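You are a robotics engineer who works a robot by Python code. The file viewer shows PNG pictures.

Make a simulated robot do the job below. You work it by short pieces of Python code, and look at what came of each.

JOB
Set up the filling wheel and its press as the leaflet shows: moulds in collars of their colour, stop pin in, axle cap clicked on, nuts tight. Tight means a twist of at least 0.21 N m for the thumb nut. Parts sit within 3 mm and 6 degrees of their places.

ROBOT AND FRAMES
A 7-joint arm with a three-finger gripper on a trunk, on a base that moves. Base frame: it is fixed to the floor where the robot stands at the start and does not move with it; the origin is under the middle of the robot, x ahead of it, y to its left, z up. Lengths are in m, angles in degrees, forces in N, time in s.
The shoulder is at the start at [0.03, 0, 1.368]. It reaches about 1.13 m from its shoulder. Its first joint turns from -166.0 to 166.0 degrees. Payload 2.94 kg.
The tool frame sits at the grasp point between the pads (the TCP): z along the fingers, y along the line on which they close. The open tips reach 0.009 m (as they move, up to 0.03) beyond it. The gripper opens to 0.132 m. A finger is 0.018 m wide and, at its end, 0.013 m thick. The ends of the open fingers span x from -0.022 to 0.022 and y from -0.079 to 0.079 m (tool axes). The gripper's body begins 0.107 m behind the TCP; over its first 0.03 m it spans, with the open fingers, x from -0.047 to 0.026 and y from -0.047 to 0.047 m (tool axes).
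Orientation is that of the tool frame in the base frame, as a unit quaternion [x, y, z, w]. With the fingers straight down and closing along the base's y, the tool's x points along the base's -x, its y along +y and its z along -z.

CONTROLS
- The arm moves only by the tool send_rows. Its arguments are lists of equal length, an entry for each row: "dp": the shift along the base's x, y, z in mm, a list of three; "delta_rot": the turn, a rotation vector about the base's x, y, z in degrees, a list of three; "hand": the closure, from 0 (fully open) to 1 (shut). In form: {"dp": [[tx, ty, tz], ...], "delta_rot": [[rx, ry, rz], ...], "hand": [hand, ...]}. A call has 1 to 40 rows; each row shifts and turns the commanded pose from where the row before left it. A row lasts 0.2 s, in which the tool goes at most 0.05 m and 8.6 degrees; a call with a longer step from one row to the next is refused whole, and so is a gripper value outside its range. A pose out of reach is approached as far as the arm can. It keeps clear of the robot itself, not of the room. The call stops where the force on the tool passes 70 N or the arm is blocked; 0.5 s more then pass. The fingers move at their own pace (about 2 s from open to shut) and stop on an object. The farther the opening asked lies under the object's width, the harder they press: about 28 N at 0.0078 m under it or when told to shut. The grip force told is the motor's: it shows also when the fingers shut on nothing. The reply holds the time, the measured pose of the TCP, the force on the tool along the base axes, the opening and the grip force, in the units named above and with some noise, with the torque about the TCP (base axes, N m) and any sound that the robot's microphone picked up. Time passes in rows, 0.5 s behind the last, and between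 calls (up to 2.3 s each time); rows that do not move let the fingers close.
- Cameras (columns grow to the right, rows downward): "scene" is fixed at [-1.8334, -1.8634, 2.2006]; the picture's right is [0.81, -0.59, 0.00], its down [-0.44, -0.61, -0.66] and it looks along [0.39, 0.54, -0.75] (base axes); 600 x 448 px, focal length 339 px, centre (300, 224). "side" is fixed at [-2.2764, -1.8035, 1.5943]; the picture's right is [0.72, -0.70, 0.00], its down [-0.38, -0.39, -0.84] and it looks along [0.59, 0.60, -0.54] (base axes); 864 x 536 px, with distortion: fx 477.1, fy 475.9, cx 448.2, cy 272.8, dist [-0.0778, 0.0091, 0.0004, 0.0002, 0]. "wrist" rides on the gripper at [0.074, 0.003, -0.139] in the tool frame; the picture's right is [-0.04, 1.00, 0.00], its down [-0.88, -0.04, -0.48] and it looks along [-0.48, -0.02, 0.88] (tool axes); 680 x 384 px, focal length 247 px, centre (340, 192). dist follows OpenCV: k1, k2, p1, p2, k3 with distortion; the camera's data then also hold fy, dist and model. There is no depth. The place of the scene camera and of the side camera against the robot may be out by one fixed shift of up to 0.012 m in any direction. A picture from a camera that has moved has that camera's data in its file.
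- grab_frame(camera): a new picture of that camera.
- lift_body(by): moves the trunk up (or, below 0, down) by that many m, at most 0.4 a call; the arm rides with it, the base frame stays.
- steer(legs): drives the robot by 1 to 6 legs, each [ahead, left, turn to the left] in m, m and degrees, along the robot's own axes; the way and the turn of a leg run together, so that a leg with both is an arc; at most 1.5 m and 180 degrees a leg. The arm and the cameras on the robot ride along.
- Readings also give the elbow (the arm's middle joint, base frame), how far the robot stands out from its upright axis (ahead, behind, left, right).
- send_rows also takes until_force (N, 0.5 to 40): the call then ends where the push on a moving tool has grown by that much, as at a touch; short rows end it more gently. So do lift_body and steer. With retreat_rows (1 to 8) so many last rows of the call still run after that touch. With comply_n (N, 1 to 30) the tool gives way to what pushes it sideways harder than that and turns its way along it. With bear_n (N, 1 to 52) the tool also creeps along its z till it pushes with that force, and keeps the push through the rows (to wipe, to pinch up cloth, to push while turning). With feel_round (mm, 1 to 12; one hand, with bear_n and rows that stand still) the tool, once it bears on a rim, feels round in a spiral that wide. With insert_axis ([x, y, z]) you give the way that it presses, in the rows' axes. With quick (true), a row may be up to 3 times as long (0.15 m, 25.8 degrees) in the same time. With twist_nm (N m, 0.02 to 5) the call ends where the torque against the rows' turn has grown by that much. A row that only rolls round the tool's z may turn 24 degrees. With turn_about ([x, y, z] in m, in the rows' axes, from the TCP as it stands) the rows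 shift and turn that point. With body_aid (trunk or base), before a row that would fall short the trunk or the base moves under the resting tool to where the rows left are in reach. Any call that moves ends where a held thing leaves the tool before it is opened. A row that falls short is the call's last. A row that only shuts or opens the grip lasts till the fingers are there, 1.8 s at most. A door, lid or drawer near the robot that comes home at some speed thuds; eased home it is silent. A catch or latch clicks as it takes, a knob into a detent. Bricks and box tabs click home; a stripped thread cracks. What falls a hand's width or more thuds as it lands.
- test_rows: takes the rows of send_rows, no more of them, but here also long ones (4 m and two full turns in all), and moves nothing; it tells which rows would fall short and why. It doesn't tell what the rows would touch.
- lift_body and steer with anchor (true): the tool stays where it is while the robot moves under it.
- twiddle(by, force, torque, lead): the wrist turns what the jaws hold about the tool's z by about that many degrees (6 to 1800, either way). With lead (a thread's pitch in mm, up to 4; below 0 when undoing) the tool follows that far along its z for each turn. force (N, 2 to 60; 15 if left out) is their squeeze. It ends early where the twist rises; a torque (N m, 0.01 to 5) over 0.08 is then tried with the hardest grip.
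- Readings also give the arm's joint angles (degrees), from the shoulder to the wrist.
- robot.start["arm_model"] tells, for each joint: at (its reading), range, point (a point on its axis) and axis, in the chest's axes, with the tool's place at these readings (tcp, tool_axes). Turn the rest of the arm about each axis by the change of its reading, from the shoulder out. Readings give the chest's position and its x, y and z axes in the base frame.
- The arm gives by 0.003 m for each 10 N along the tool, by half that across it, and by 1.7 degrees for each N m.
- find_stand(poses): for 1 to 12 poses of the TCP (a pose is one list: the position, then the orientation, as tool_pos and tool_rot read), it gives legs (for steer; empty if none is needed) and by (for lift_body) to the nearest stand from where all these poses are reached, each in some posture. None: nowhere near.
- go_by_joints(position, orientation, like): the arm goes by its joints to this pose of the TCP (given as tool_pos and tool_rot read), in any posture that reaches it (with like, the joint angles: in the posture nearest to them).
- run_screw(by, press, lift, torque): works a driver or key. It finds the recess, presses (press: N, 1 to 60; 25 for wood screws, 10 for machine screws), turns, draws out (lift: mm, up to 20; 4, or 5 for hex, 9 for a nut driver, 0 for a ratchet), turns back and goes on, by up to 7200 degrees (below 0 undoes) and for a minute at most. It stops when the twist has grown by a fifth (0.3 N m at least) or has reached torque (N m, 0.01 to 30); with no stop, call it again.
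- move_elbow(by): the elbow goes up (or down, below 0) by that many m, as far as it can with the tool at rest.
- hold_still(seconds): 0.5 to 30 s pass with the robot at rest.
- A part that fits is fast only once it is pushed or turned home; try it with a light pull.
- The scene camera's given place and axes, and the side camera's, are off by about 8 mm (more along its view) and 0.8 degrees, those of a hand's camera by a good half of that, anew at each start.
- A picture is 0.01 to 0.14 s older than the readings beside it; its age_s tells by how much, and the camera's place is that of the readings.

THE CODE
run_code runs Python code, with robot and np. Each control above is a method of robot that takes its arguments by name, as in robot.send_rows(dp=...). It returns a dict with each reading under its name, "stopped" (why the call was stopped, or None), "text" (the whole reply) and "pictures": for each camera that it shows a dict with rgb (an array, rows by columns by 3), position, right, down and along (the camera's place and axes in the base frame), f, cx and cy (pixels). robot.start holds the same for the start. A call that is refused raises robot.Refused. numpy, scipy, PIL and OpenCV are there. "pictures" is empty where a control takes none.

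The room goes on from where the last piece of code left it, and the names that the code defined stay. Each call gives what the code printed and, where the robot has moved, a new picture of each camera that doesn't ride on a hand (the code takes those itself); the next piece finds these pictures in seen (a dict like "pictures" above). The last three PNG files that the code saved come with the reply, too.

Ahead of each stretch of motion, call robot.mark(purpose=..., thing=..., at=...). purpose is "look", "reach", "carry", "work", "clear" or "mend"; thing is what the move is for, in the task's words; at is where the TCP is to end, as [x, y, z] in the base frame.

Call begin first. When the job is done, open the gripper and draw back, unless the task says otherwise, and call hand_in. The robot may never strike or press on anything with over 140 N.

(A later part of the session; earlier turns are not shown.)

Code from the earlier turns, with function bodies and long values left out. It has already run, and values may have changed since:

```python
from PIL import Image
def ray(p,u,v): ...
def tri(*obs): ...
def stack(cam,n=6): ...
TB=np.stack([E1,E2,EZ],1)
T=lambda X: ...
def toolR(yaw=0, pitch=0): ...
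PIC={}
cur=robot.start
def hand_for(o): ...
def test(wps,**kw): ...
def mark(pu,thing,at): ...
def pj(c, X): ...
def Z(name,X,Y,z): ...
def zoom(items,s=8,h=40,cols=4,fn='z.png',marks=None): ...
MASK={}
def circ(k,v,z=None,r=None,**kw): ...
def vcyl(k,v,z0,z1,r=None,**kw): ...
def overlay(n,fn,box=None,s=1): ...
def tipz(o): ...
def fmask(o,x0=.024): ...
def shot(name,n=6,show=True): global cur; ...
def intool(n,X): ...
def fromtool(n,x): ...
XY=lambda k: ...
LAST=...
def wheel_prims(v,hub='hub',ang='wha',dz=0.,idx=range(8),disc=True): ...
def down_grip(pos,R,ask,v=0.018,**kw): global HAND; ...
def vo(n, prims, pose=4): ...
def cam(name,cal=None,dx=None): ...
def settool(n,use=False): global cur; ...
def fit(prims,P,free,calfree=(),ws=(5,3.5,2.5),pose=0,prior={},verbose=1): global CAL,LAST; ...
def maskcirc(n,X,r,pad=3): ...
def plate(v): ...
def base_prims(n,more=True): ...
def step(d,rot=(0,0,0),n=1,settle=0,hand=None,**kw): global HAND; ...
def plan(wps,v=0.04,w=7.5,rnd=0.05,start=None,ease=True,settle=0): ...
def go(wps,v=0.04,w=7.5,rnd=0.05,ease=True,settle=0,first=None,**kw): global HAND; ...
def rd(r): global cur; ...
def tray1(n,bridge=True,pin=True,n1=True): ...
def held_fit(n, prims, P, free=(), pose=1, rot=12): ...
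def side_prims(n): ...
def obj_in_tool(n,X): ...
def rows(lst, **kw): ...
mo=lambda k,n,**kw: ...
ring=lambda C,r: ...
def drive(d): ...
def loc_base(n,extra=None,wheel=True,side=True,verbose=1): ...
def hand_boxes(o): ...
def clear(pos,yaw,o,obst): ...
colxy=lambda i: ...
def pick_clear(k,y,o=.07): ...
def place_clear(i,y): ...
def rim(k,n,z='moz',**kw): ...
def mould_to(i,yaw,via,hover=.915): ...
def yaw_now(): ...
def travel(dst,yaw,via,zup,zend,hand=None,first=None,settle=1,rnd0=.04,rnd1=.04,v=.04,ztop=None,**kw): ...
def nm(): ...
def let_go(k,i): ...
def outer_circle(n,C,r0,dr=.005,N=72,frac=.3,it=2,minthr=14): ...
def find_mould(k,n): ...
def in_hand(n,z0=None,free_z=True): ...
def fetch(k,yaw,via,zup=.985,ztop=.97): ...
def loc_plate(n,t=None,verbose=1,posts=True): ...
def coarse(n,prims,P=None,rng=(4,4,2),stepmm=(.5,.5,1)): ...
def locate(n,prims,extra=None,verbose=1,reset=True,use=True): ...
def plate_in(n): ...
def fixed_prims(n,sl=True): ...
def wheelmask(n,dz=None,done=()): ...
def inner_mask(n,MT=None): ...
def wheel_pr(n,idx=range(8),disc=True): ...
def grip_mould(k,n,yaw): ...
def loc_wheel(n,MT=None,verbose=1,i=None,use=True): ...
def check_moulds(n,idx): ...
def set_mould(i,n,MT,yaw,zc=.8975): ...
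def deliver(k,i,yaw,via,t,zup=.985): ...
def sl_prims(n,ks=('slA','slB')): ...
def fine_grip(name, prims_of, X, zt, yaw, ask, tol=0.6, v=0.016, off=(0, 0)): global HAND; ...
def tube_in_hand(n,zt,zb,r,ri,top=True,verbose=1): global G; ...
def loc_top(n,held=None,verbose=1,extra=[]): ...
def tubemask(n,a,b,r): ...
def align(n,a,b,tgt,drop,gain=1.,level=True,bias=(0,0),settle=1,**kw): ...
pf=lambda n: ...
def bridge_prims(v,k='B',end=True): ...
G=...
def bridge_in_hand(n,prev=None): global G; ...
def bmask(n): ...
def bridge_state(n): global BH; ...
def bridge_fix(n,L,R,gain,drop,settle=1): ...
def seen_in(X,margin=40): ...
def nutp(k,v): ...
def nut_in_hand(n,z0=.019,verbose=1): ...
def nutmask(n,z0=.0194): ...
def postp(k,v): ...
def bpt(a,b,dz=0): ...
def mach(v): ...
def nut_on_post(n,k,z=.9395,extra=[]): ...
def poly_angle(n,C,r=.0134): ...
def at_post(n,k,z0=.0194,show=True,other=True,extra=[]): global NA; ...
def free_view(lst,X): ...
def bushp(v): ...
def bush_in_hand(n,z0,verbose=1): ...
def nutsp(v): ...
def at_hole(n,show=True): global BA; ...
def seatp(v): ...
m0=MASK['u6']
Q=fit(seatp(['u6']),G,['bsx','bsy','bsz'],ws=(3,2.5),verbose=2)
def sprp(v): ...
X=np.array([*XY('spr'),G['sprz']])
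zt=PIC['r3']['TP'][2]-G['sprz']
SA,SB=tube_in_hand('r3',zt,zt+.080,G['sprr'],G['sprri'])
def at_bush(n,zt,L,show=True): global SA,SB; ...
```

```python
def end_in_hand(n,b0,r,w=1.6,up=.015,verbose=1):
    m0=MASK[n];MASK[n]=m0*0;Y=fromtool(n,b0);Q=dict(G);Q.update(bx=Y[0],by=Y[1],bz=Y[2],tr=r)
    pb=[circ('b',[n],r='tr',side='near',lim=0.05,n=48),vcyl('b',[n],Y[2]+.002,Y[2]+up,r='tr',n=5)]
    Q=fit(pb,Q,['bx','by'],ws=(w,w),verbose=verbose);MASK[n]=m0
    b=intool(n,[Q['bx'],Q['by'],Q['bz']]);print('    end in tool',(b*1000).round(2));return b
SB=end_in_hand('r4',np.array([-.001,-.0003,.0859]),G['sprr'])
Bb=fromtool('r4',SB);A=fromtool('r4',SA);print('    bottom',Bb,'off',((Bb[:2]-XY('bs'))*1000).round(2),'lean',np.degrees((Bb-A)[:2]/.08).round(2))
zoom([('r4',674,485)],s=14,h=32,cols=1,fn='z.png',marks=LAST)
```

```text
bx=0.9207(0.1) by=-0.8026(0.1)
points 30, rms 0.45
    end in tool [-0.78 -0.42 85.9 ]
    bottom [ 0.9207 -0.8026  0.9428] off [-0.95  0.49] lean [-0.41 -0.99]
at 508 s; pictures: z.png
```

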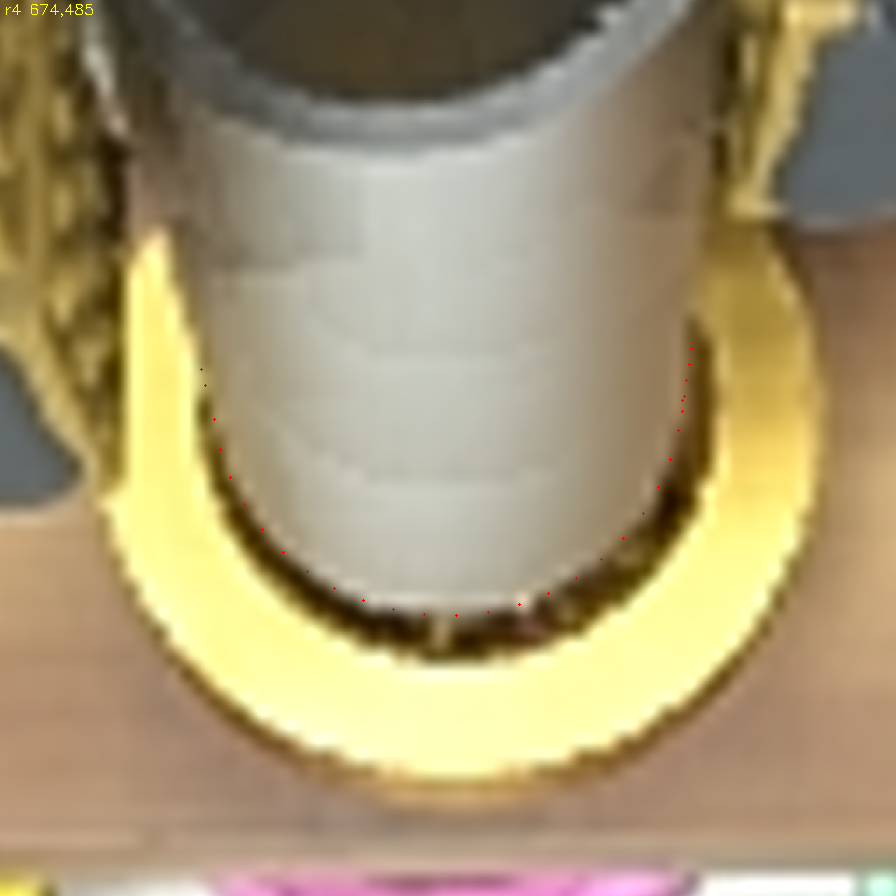

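```python
align('r4',SA,SB,XY('bs'),5,gain=.85,settle=1)
def at_bush(n,zt,L,show=True):
    global SA,SB
    shot(n,show=False);MASK[n]=fmask(PIC[n]['open'])|maskcirc(n,[fromtool(n,(-.001,0,zt)),fromtool(n,(-.001,0,zt+L))],.0165,2)
    locate(n,mach([n])[1:]+nutsp([n])+[circ('bs',[n],r='bur',n=72)],verbose=1);L0=LAST[n]
    Bb=fromtool(n,SB);A=fromtool(n,SA);print('    bottom',Bb,'off',((Bb[:2]-XY('bs'))*1000).round(2),'lean',np.degrees((Bb-A)[:2]/L).round(2))
    LAST[n]=L0+[pj(cam(n),ring(Bb,G['sprr'])),pj(cam(n),ring(A,G['sprr']))]
    if show: overlay(n,'ov2.png',box=(500,320,840,580),s=3)
    return Bb
Bb=at_bush('r5',.0059,.080)
```

```text
end at [ 0.9207 -0.8026  0.9428] off [-0.95  0.49] lean [-0.41 -0.99] -> shift [ 0.29 -1.69] rot [ 0.99 -0.41  0.  ]
t=508.6 TCP [ 0.9214 -0.8043  1.0222] F [-0.4 -0.1 -1.2] M [-0.    0.01  0.  ] open 0.0306 grip 16.6 stop None
r5 TCP [ 0.9214 -0.8044  1.0229] lean [0.28 0.77] yaw -0.06 vs reading [-0.1 -0.1  0.7]
points 190, rms 0.62
{'r5': [0.19, 0.12, 0.56, -0.04, 0.01, -0.03]}
r5 located TCP [ 0.9215 -0.8044  1.0234] lean [0.28 0.73] yaw -0.09
    bottom [ 0.9227 -0.8037  0.9376] off [ 1.12 -0.63] lean [ 0.08 -0.09]
at 509 s; pictures: scene, side, ov2.png
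```

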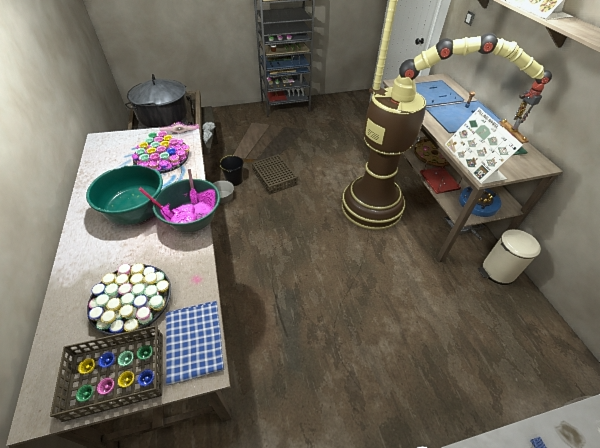

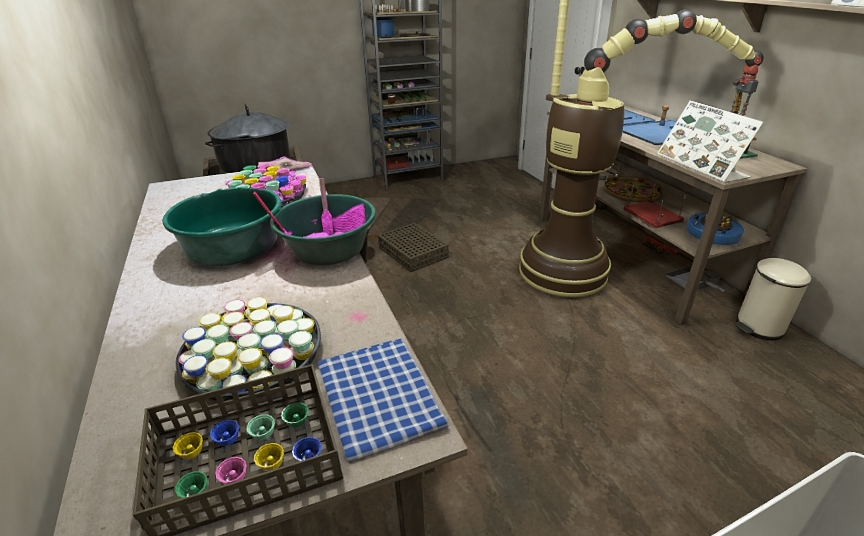

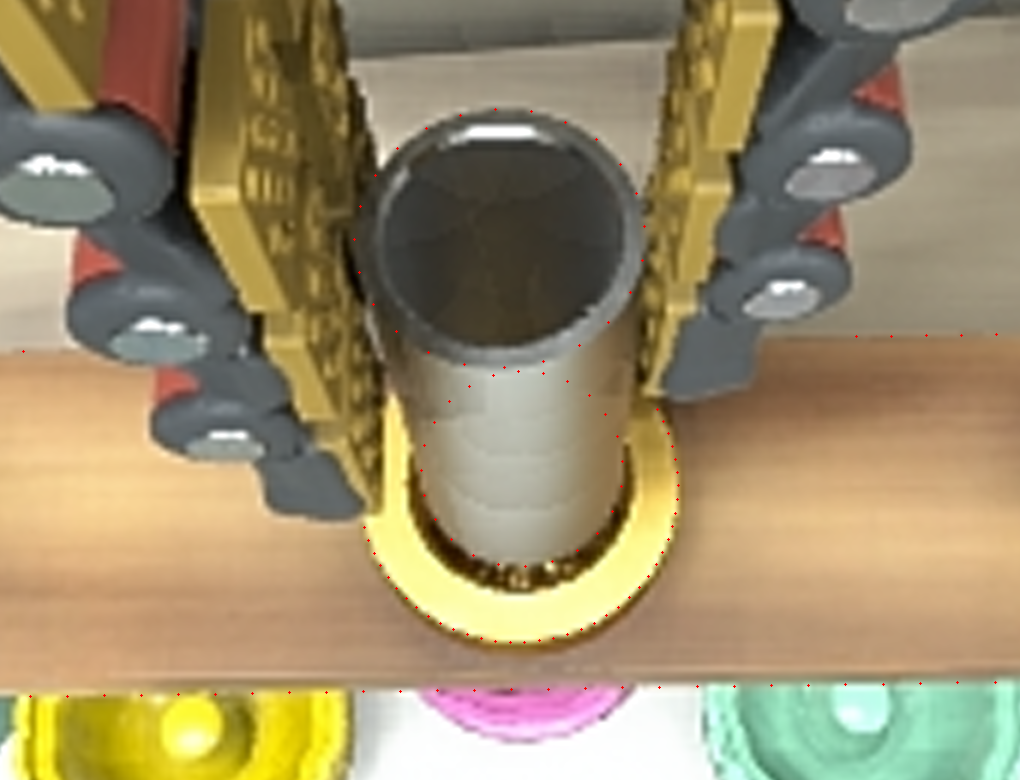

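```python
r=rows([((-1.05,0.55,-0.5),1),((0,0,0),1),((0,0,-6),3),((-0.2,0,-20),5),((0,0,-8),4)],until_force=4.5)
Bb=at_bush('r6',.0059,.080)
```

```text
t=512.0 TCP [ 0.9214 -0.8045  0.9937] F [0.2 0.8 1.6] M [-0.07  0.   -0.01] open 0.0306 grip 16.7 stop stopped in row 14: the force on the tool changed by as much as was asked; the commanded pose now lies on the row's line, as far along as the tool got
r6 TCP [ 0.9204 -0.8051  0.9923] lean [0.32 0.75] yaw 0.04 vs reading [-1.2 -0.1 -1.4]
points 174, rms 0.51
{'r6': [0.54, 0.47, 1.54, 0.02, 0.01, -0.05]}
r6 located TCP [ 0.9209 -0.8046  0.9938] lean [0.31 0.77] yaw -0.00
    bottom [ 0.9222 -0.8039  0.9079] off [ 0.53 -0.8 ] lean [ 0.11 -0.05]
at 512 s; pictures: scene, side, ov2.png
```

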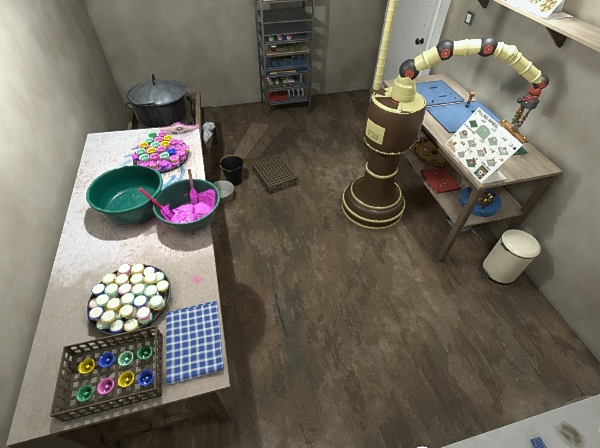

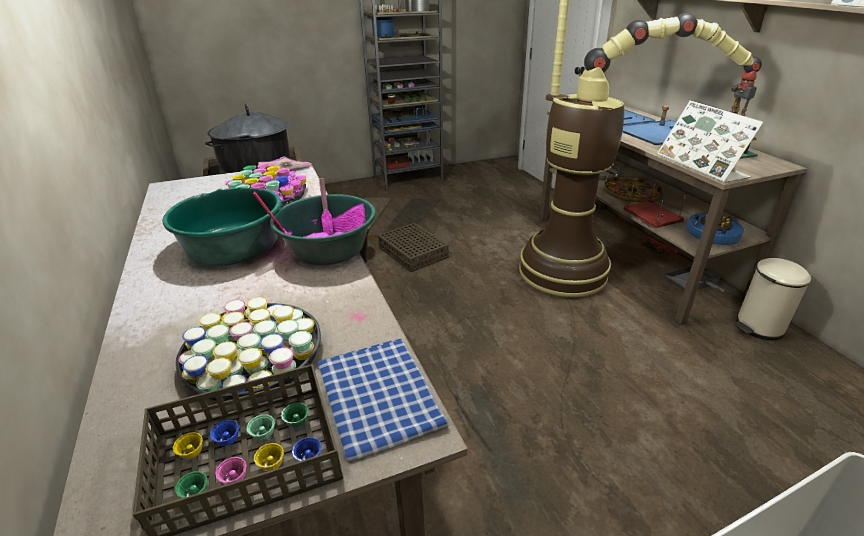

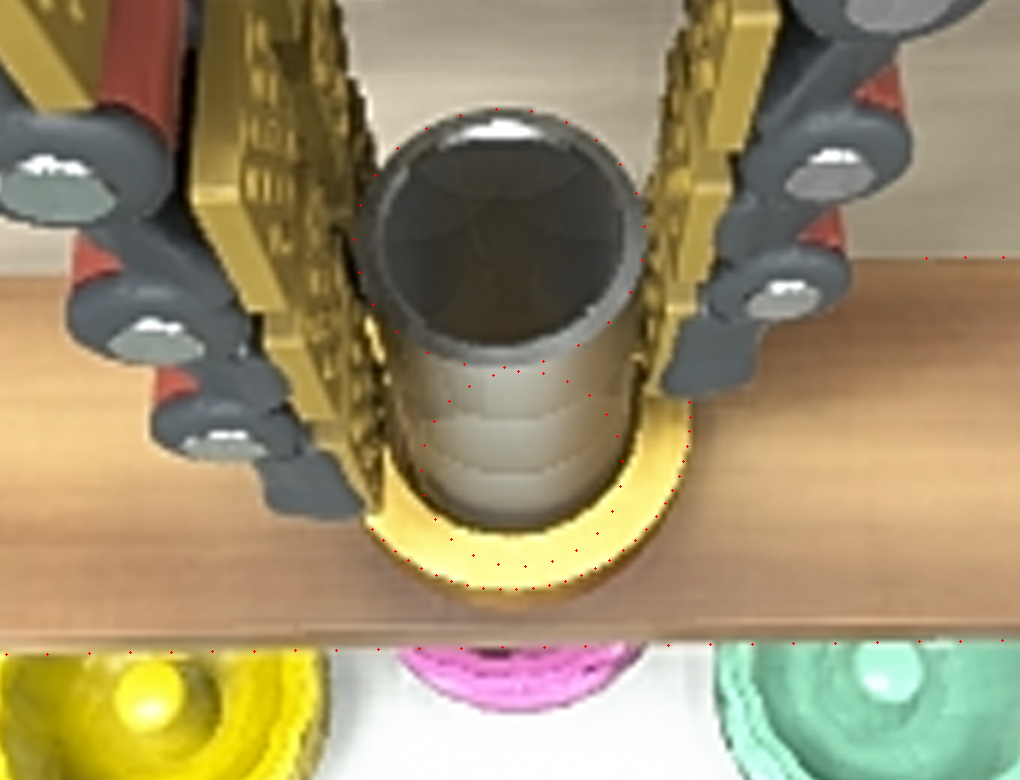

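```python
print('floor far edge',[ (z,np.round((Z('u6',500+512/3,300+322/3,z)[:2]-XY('bs'))*1000,1)) for z in (.905,.908,.911,.914)])
ps=stack('scene',4);pd=stack('side',4)
Image.fromarray(ps['rgb'][0:150,400:600]).resize((1200,900),Image.LANCZOS).save('sc.png')
Image.fromarray(pd['rgb'][0:160,624:864]).resize((1200,800),Image.LANCZOS).save('sd.png')
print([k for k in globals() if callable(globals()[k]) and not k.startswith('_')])
print(ps.keys(),pd.keys())
```

```text
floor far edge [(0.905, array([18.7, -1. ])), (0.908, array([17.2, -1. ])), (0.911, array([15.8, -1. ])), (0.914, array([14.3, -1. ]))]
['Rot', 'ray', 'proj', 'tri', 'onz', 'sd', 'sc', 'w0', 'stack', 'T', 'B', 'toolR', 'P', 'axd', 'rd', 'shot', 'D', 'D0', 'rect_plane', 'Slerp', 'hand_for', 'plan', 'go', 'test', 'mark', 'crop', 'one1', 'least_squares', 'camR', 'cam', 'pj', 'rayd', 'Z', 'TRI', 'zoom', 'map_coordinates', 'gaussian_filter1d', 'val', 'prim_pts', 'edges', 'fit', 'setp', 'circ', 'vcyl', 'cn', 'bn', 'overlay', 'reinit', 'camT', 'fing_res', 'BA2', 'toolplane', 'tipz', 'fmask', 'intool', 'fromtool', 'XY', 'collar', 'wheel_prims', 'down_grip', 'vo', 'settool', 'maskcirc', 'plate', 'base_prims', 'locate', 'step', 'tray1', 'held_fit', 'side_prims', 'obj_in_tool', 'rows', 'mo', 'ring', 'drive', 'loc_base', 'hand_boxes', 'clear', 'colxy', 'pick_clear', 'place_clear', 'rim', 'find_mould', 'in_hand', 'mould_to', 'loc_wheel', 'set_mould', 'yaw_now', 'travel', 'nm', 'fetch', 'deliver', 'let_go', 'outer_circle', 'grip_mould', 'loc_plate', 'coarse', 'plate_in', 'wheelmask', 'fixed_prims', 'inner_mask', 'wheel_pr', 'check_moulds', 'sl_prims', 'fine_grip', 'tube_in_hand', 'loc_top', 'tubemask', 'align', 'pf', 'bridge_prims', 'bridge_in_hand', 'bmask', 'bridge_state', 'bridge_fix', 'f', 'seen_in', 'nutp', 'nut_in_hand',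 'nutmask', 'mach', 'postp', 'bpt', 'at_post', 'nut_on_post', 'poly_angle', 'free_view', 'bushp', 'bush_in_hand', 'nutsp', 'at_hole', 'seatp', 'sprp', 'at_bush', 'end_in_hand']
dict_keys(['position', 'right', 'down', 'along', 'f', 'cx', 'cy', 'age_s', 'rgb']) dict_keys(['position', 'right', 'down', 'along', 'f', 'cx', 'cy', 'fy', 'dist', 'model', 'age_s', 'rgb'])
at 512 s; pictures: sc.png, sd.png
```

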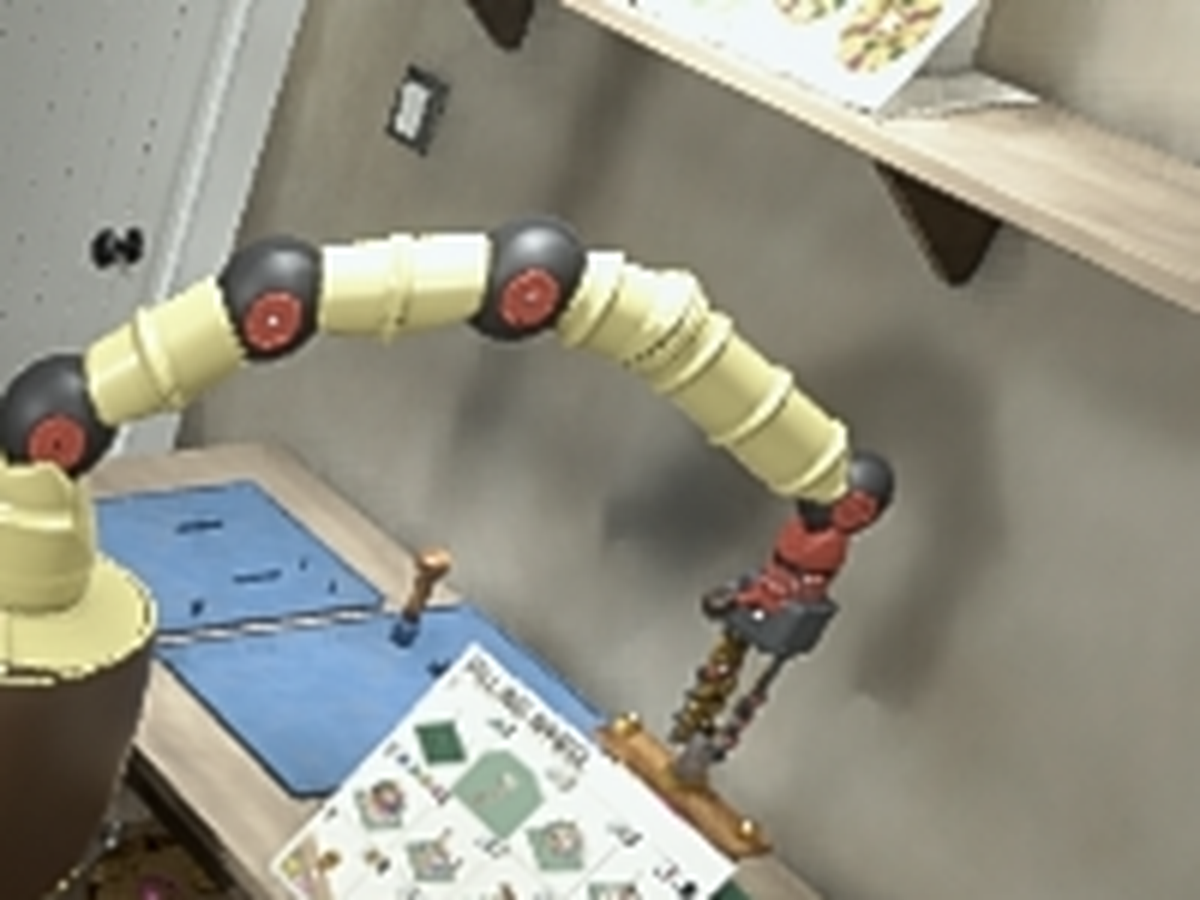

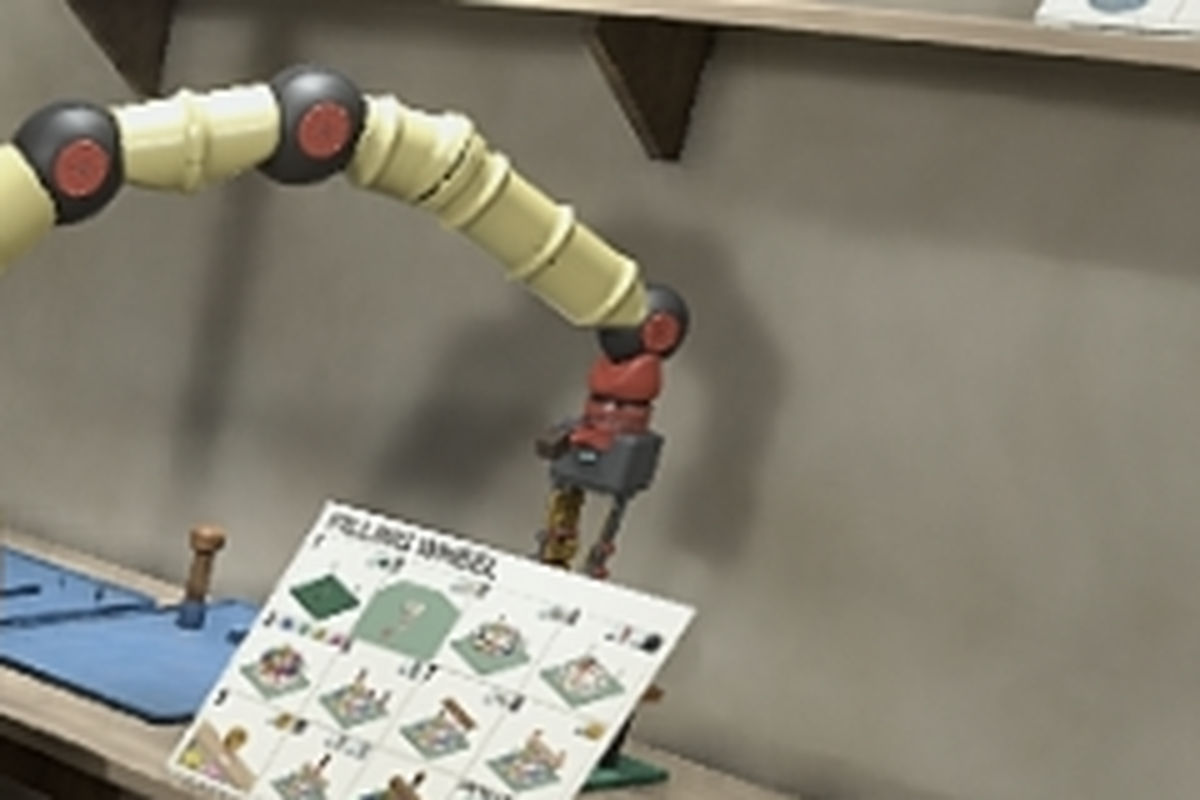

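```python
def tt(a,b): X,e=tri((ps,*a),(pd,*b));return T(X).round(3),e.round(3)
print('wrist',tt((541.3,82.3),(752.6,64.6)),'true',PIC['r6']['TP']+[0,0,.268])
print('plunger top',tt((400+435/6,555/6),(624+207/5,533/5)))
print('bracket tip',tt((559.3,47),(756.6,31.4)))
def on_e(p,u,v,ax,val_):
    o,d=ray(p,u,v);o=T(o);d=TB.T@d;return (o+d*(val_-o[ax])/d[ax]).round(3)
for e1 in (1.06,1.08,1.10): print(e1,'tip',on_e(pd,756.6,31.4,0,e1),on_e(ps,559.3,47,0,e1))
e2b=on_e(pd,756.6,31.4,0,1.08)[1]
print('bracket front top (side)',on_e(pd,742,4.2,1,e2b),'bracket slope (scene)',on_e(ps,546,27,1,e2b))
for e1 in (.84,.88,.92): print(e1,'shelf front lower edge',on_e(pd,624+700/5,25/5,0,e1),on_e(ps,400+1000/6,220/6,0,e1))
print(cur['elbow'],T(cur['elbow']))
```

```text
wrist (array([ 0.857, -0.853,  1.258]), array([0.01, 0.01])) true [ 0.9209 -0.8046  1.2618]
plunger top (array([ 0.867, -0.34 ,  0.935]), array([0.007, 0.007]))
bracket tip (array([ 1.003, -0.717,  1.394]), array([0.013, 0.013]))
1.06 tip [ 1.06  -0.658  1.391] [ 1.06  -0.685  1.371]
1.08 tip [ 1.08  -0.643  1.39 ] [ 1.08  -0.668  1.363]
1.1 tip [ 1.1   -0.627  1.388] [ 1.1   -0.651  1.354]
bracket front top (side) [ 0.917 -0.643  1.517] bracket slope (scene) [ 0.933 -0.643  1.478]
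0.84 shelf front lower edge [ 0.84  -0.827  1.525] [ 0.84  -0.883  1.516]
0.88 shelf front lower edge [ 0.88  -0.797  1.523] [ 0.88  -0.849  1.501]
0.92 shelf front lower edge [ 0.92  -0.766  1.522] [ 0.92  -0.815  1.486]
[0.2814, -0.8079, 1.4344] [ 0.5703 -0.6377  1.4344]
at 512 s; pictures: none, as the robot has not moved
```

```python
mark('clear','spring',(*XY('bs'),1.04))
step((0,0,0),hand=hand_for(0.046))
shot('r7',show=False);n='r7'
G.update(stx=.9221,sty=-.8039,stz=.9879)
MASK[n]=fmask(PIC[n]['open'])
locate(n,mach([n])[1:]+nutsp([n])+[circ('bs',[n],r='bur',n=72)],maskcirc(n,[(*XY('st'),.988),(*XY('st'),.934)],.0165,2),verbose=1)
def stp(v): return [circ('st',v,r='sprr',n=48,side='far',lim=-.1),circ('st',v,r='sprri',n=32,side='near',lim=.1)]
m0=MASK[n];MASK[n]=m0*0
Q=fit(stp([n]),G,['stx','sty'],ws=(3,2.5),verbose=2);MASK[n]=m0
G.update({k:Q[k] for k in['stx','sty']})
overlay(n,'ov.png',box=(500,320,840,580),s=3)
mark('reach','plunger',(*XY('pg'),0.955))
travel(XY('pg'),0,[],1.045,0.992,hand=0.058,ztop=1.03,settle=2,rnd0=.025,rnd1=.03)
shot('g1')
```

```text
t=512.8 TCP [ 0.9211 -0.804   0.994 ] F [ 0.5 -0.1  0.3] M [-0.01  0.02  0.01] open 0.046 grip 0.2 stop None
r7 TCP [ 0.92   -0.8037  0.9932] lean [0.19 0.62] yaw -0.06 vs reading [-0.9  0.7 -0.8]
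points 190, rms 0.53
{'r7': [0.6, 0.16, 0.46, 0.03, -0.01, -0.01]}
r7 located TCP [ 0.9207 -0.8035  0.9937] lean [0.2  0.66] yaw -0.08
stx=0.9218(0.1) sty=-0.8031(0.1)
st/r7:26:0.11 st/r7:15:0.53
t=517.6 TCP [ 0.9105 -0.3062  0.9911] F [ 0.   0.1 -0.2] M [-0.01 -0.    0.04] open 0.0578 grip 0.1 stop None
   rows 20 off target [-0.1 -2.  -0.9] j [10.3, 38.2, 24.9, 65.4, 0.3, 51.0, 12.5]
g1 TCP [ 0.9095 -0.3059  0.9913] lean [0.08 0.24] yaw -0.01 vs reading [-0.8  0.7  0.2]
at 518 s; pictures: scene, side, ov.png, g1.png
```

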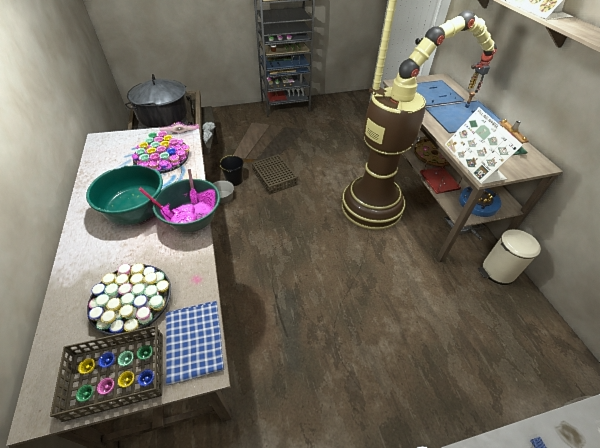

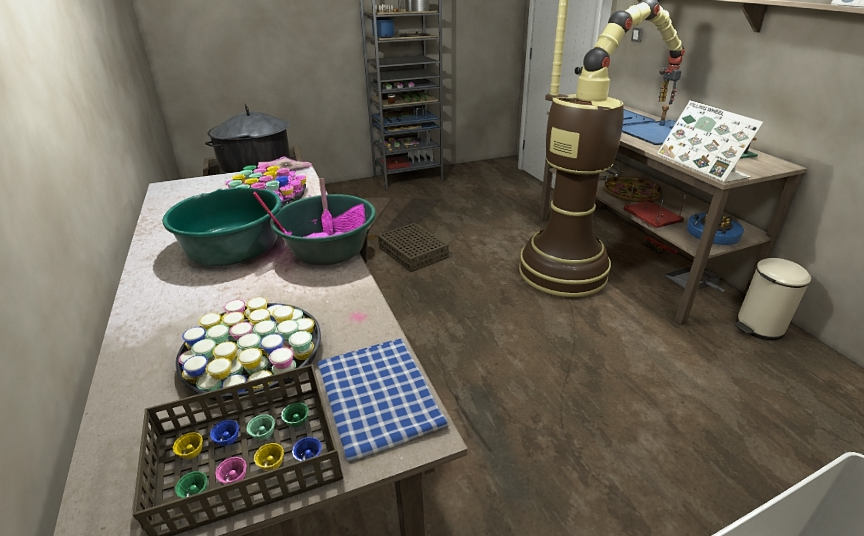

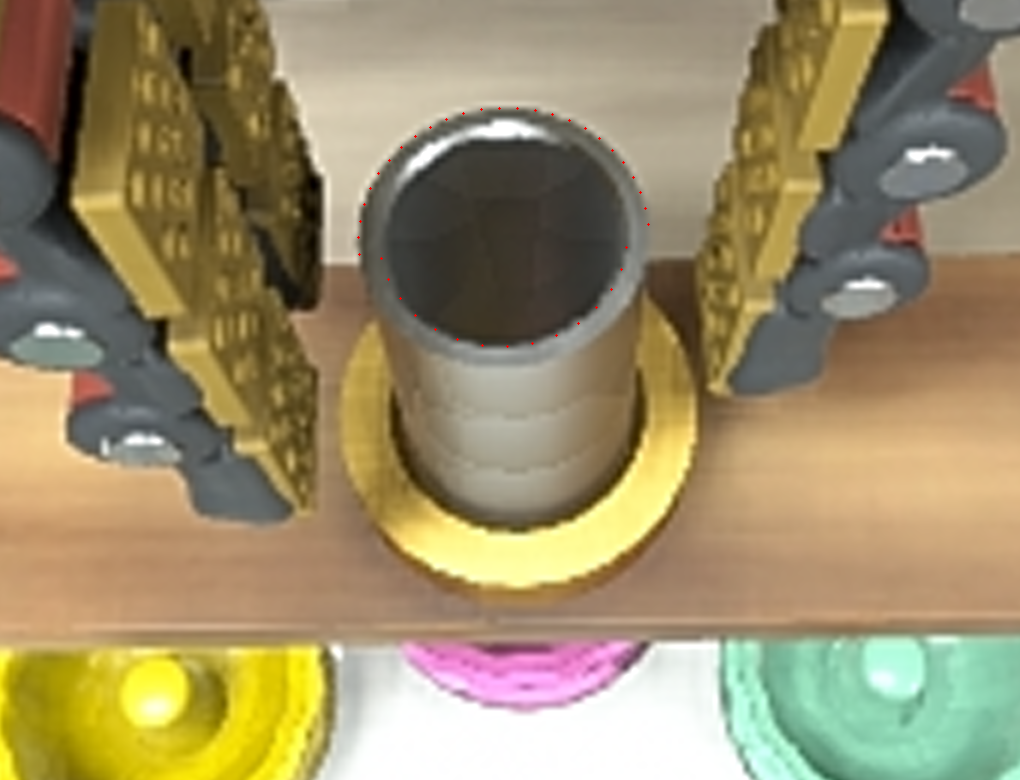

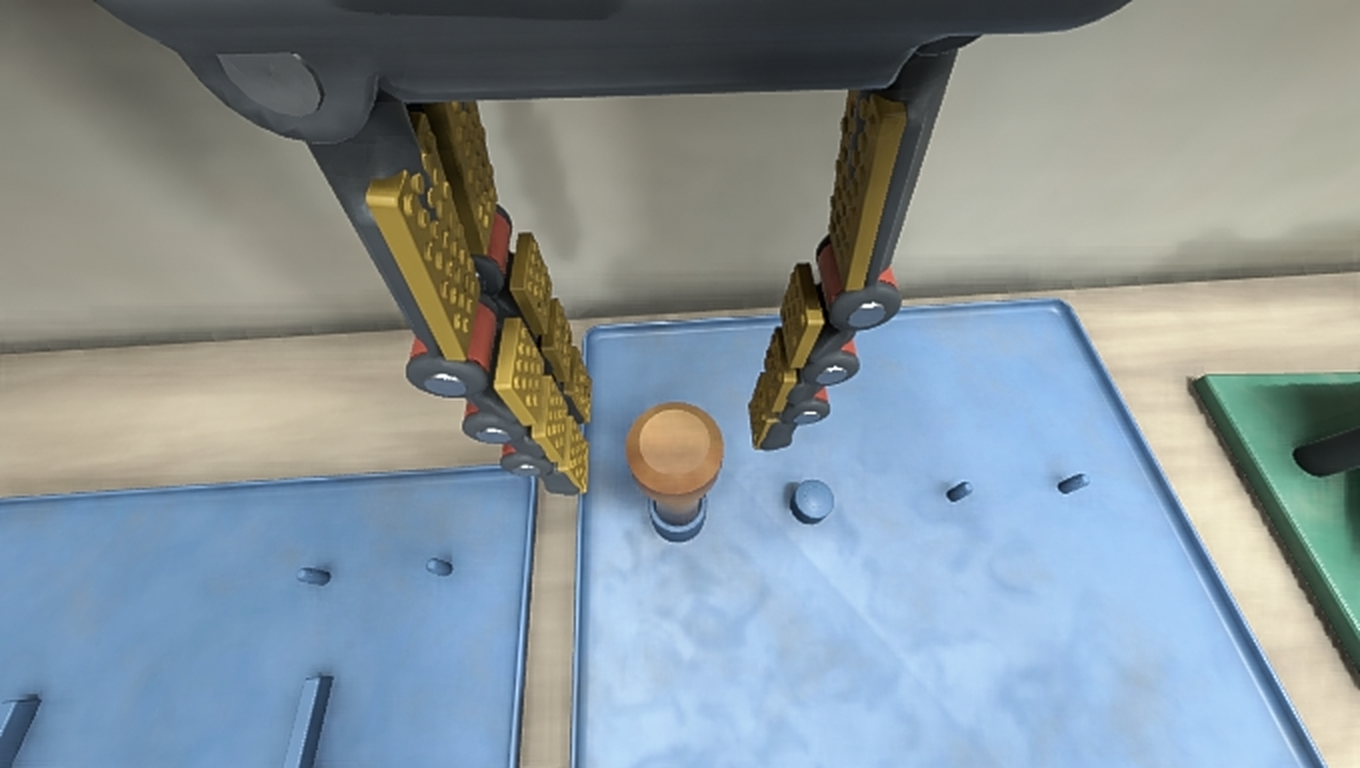

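```python
vp=['g1','r1','v7','p5','c0']
G.update(pgr=.014,pghr=.0186,pgz1=.939,pgz2=.924,pgsr=.012,pgz=.944,psx=G['pgx'],psy=G['pgy'])
mk={n:[pj(cam(n),ring((*XY('pg'),z),r)) for z,r in((.944,.014),(.939,.0186),(.924,.0186),(.85,.012))] for n in vp}
zoom([(n,*pj(cam(n),np.array([[*XY('pg'),.915]]))[0]) for n in vp+['r2']],s=3,h=75,cols=3,fn='z.png',marks=mk)
```

```text
at 518 s; pictures: z.png
```

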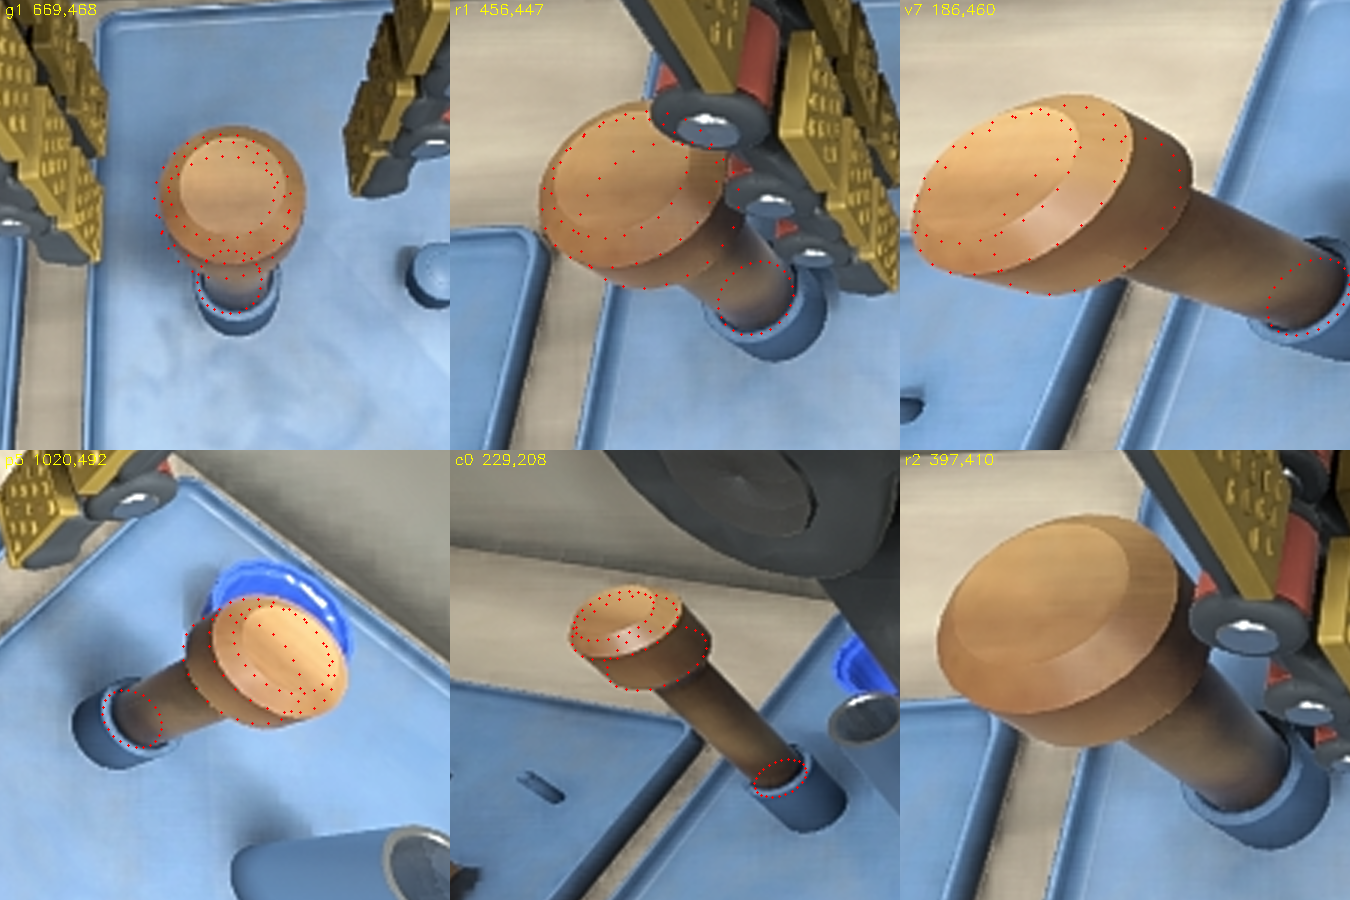

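```python
G.update(pgx=.9115,pgy=-.3052)
def pgp(v,shaft=True):
    pr=[circ('pg',v,n=32,thr=3),circ('pg',v,z='pgz1',r='pghr',n=48,thr=3),circ('pg',v,z='pgz2',r='pghr',n=48,side='near',lim=.3,thr=3)]
    return pr+([vcyl('ps',v,.858,.885,r='pgsr',n=8)] if shaft else [])
MASK['r2']=fmask(PIC['r2']['open']);MASK['r1']=fmask(PIC['r1']['open'])
PIC['g1']['dx']=np.zeros(6);PIC['g1']['dx'][:3]=coarse('g1',pgp(['g1']))
vp=['g1','r1','r2','v7','p5','c0']
Q=fit(pgp(vp),G,['pgx','pgy','pgz','pgr','pghr','pgz1','pgz2','psx','psy','pgsr'],pose=1.0,ws=(4,3,2.5,2),verbose=1)
G.update({k:Q[k] for k in ['pgx','pgy','pgz','pgr','pghr','pgz1','pgz2','psx','psy','pgsr']})
settool('g1',True);print(intool('g1',[*XY('pg'),G['pgz']])*1000)
zoom([(n,*pj(cam(n),np.array([[*XY('pg'),.915]]))[0]) for n in vp],s=3,h=75,cols=3,fn='z.png',marks=LAST)
```

```text
pgx=0.9114(0.2) pgy=-0.3059(0.2) pgz=0.9457(0.3) pgr=0.0139(0.0) pghr=0.0199(0.0) pgz1=0.9406(0.3) pgz2=0.9246(0.3) psx=0.9114(0.2) psy=-0.3059(0.2) pgsr=0.0117(0.1)
points 567, rms 0.34
{'c0': [0.65, -0.34, -0.11, -0.01, -0.01, -0.02], 'g1': [0.2, 1.06, 0.17, 0.02, -0.0, 0.01], 'p5': [-0.51, -0.32, -0.47, -0.0, 0.02, -0.01], 'r1': [-0.57, -0.58, -0.9, -0.02, 0.01, 0.0], 'r2': [0.71, -0.47, 0.45, -0.0, -0.01, -0.01], 'v7': [-0.49, 0.66, 0.85, 0.02, 0.01, 0.01]}
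g1 located TCP [ 0.9097 -0.3048  0.9914] lean [0.08 0.26] yaw -0.01
[-1.7028 -1.28   45.737 ]
at 518 s; pictures: z.png
```

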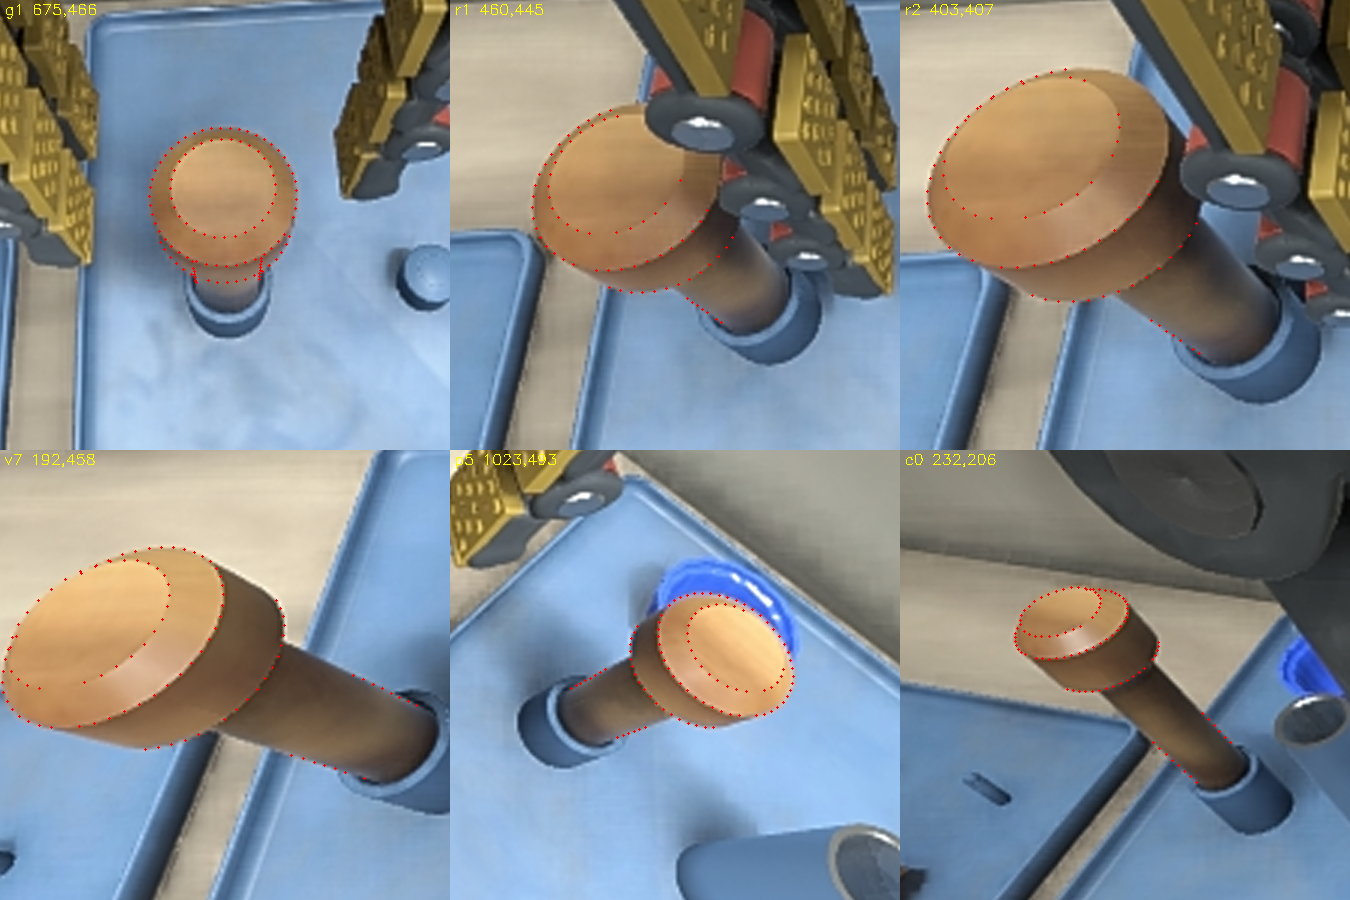

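```python
mark('reach','plunger',(*XY('pg'),0.953))
X=np.array([*XY('pg'),G['pgz']])
r=fine_grip('g2',lambda n:pgp([n],False),X,0.953,0,0.0325,tol=.6)
shot('g3',show=False)
zt=PIC['g3']['TP'][2]-G['pgz'];print(zt)
def head_in_hand(n,zt,verbose=1):
    m0=MASK[n];MASK[n]=m0*0;X=fromtool(n,(0,.0003,zt));Q=dict(G);Q.update(tx=X[0],ty=X[1],tz=X[2],tz1=X[2]-.0051)
    pt=[circ('t',[n],r='pgr',n=32,thr=3),circ('t',[n],z='tz1',r='pghr',side='far',lim=.45,n=64,thr=3),circ('t',[n],z='tz1',r='pghr',side='near',lim=.45,n=64,thr=3)]
    Q0=coarse(n,pt,Q,rng=(3,2,0));Q['tx']-=Q0[0];Q['ty']-=Q0[1]
    Q=fit(pt,Q,['tx','ty'],ws=(3,2.5),verbose=verbose);MASK[n]=m0
    a=intool(n,[Q['tx'],Q['ty'],Q['tz']]);print('    head top in tool',(a*1000).round(2));return a
PA=head_in_hand('g3',zt)
overlay('g3','ov.png',box=(500,300,840,580),s=3)
```

```text
t=519.0 TCP [ 0.9116 -0.3057  0.9521] F [-0.1 -0.4  0.4] M [-0.01 -0.02 -0.02] open 0.0578 grip 0.1 stop None
   rows 6 off target [ 0.1  0.2 -0.9] j [10.4, 41.2, 25.7, 64.1, 0.3, 48.6, 12.4]
g2 TCP [ 0.9118 -0.3068  0.9533] lean [-0.03  0.17] yaw -0.05 vs reading [-0.3 -1.1  1.2]
points 97, rms 0.29
{'g2': [-0.47, 0.58, -0.19, 0.01, 0.01, 0.0]}
g2 located TCP [ 0.9113 -0.3062  0.9531] lean [-0.03  0.18] yaw -0.05
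    thing in tool [-0.17  0.3   7.43]
t=520.8 TCP [ 0.9119 -0.3054  0.9526] F [-0.   0.1  0.2] M [-0.05 -0.02 -0.02] open 0.0392 grip 16.8 stop None
g3 TCP [ 0.911  -0.3062  0.9548] lean [-0.22  0.13] yaw -0.06 vs reading [-1.1 -0.4  2.2]
0.009078396174896808
tx=0.9115(0.0) ty=-0.3057(0.1)
points 74, rms 0.50
    head top in tool [-0.53  0.47  9.08]
at 521 s; pictures: scene, side, ov.png
```

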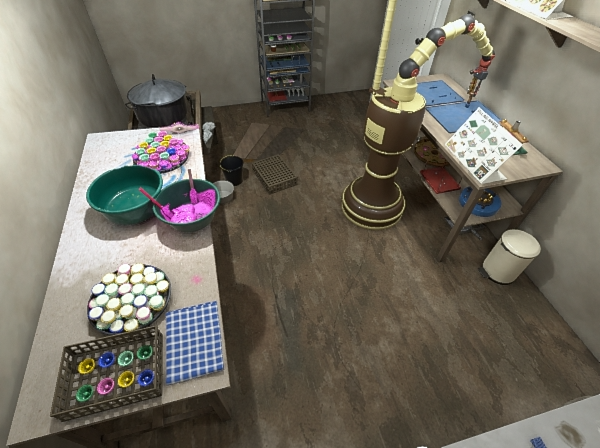

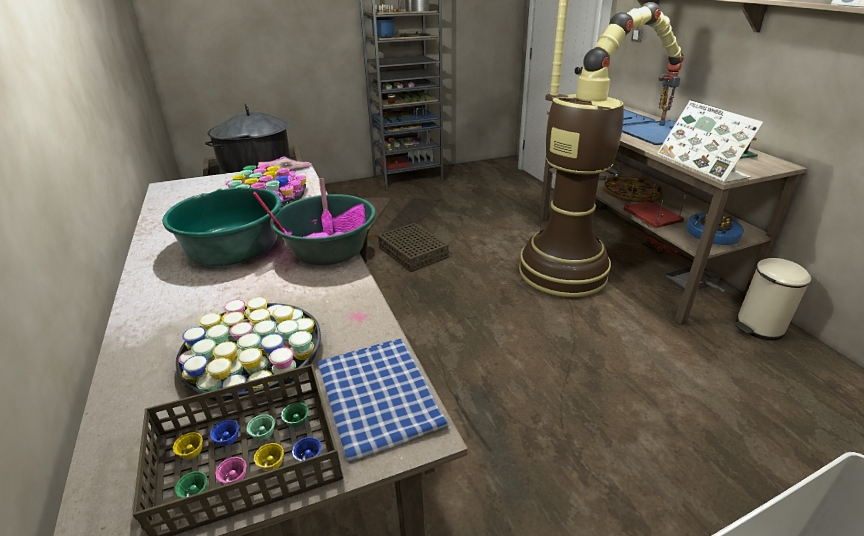

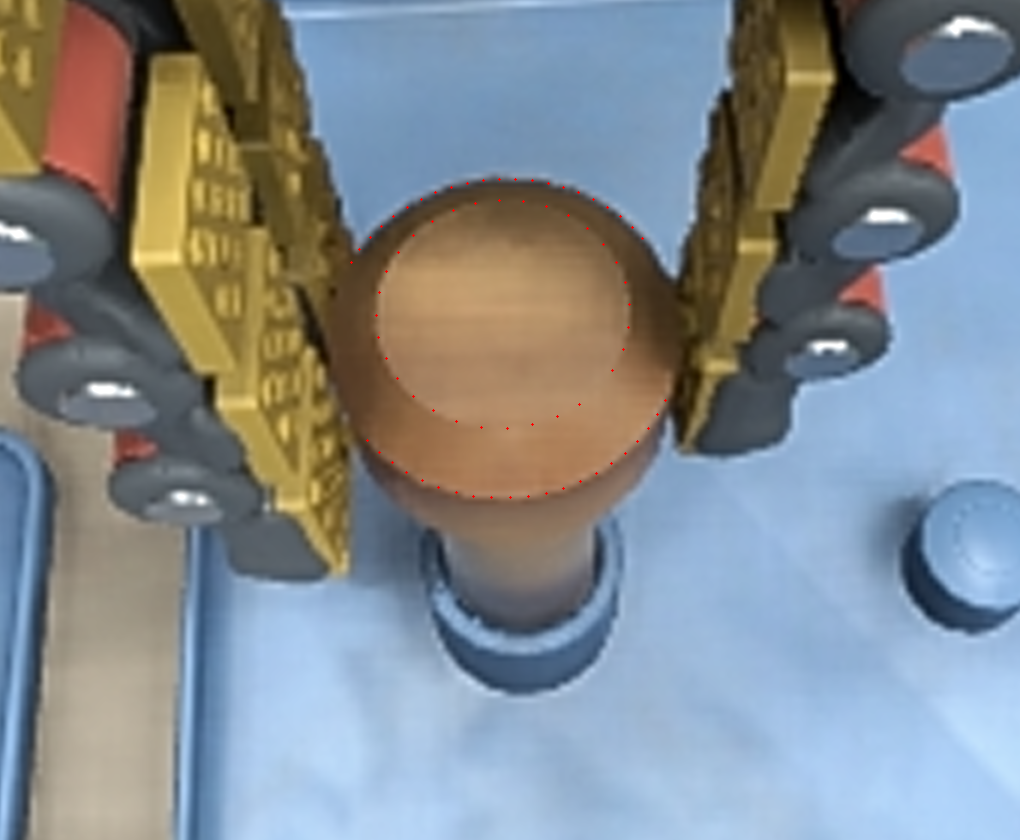

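```python
ZT=.0075;PA=head_in_hand('g3',ZT)
cur['tool_pos']=TB@np.array([.9113,-.3062,.9531])
test([((.9113,-.3062,1.03),toolR(0)),((.855,-.63,1.132),toolR(0)),((*XY('st'),1.136),toolR(0)),((*XY('st'),1.035),toolR(0))])
mark('carry','plunger',(*XY('st'),1.0355))
travel(XY('st'),0,[(.855,-.63,1.132)],1.04,1.125,ztop=1.137,settle=3,rnd0=.04,rnd1=.01)
shot('g4')
print(T(cur['elbow']))
```

```text
tx=0.9107(0.0) ty=-0.3057(0.0)
points 75, rms 0.34
    head top in tool [0.2  0.48 7.5 ]
every row is in reach
t=526.1 TCP [ 0.9229 -0.8024  1.1272] F [ 0.1  0.2 -0.5] M [-0.    0.01 -0.03] open 0.0392 grip 16.2 stop None
   rows 22 off target [1.1 0.6 2.2] j [48.7, 45.6, 12.9, 49.3, 0.0, 71.8, -25.7]
g4 TCP [ 0.923  -0.803   1.1281] lean [ 0.02 -0.11] yaw 0.05 vs reading [-0.2 -0.5  0.9]
[ 0.5497 -0.6242  1.4881]
at 526 s; pictures: scene, side, g4.png
```

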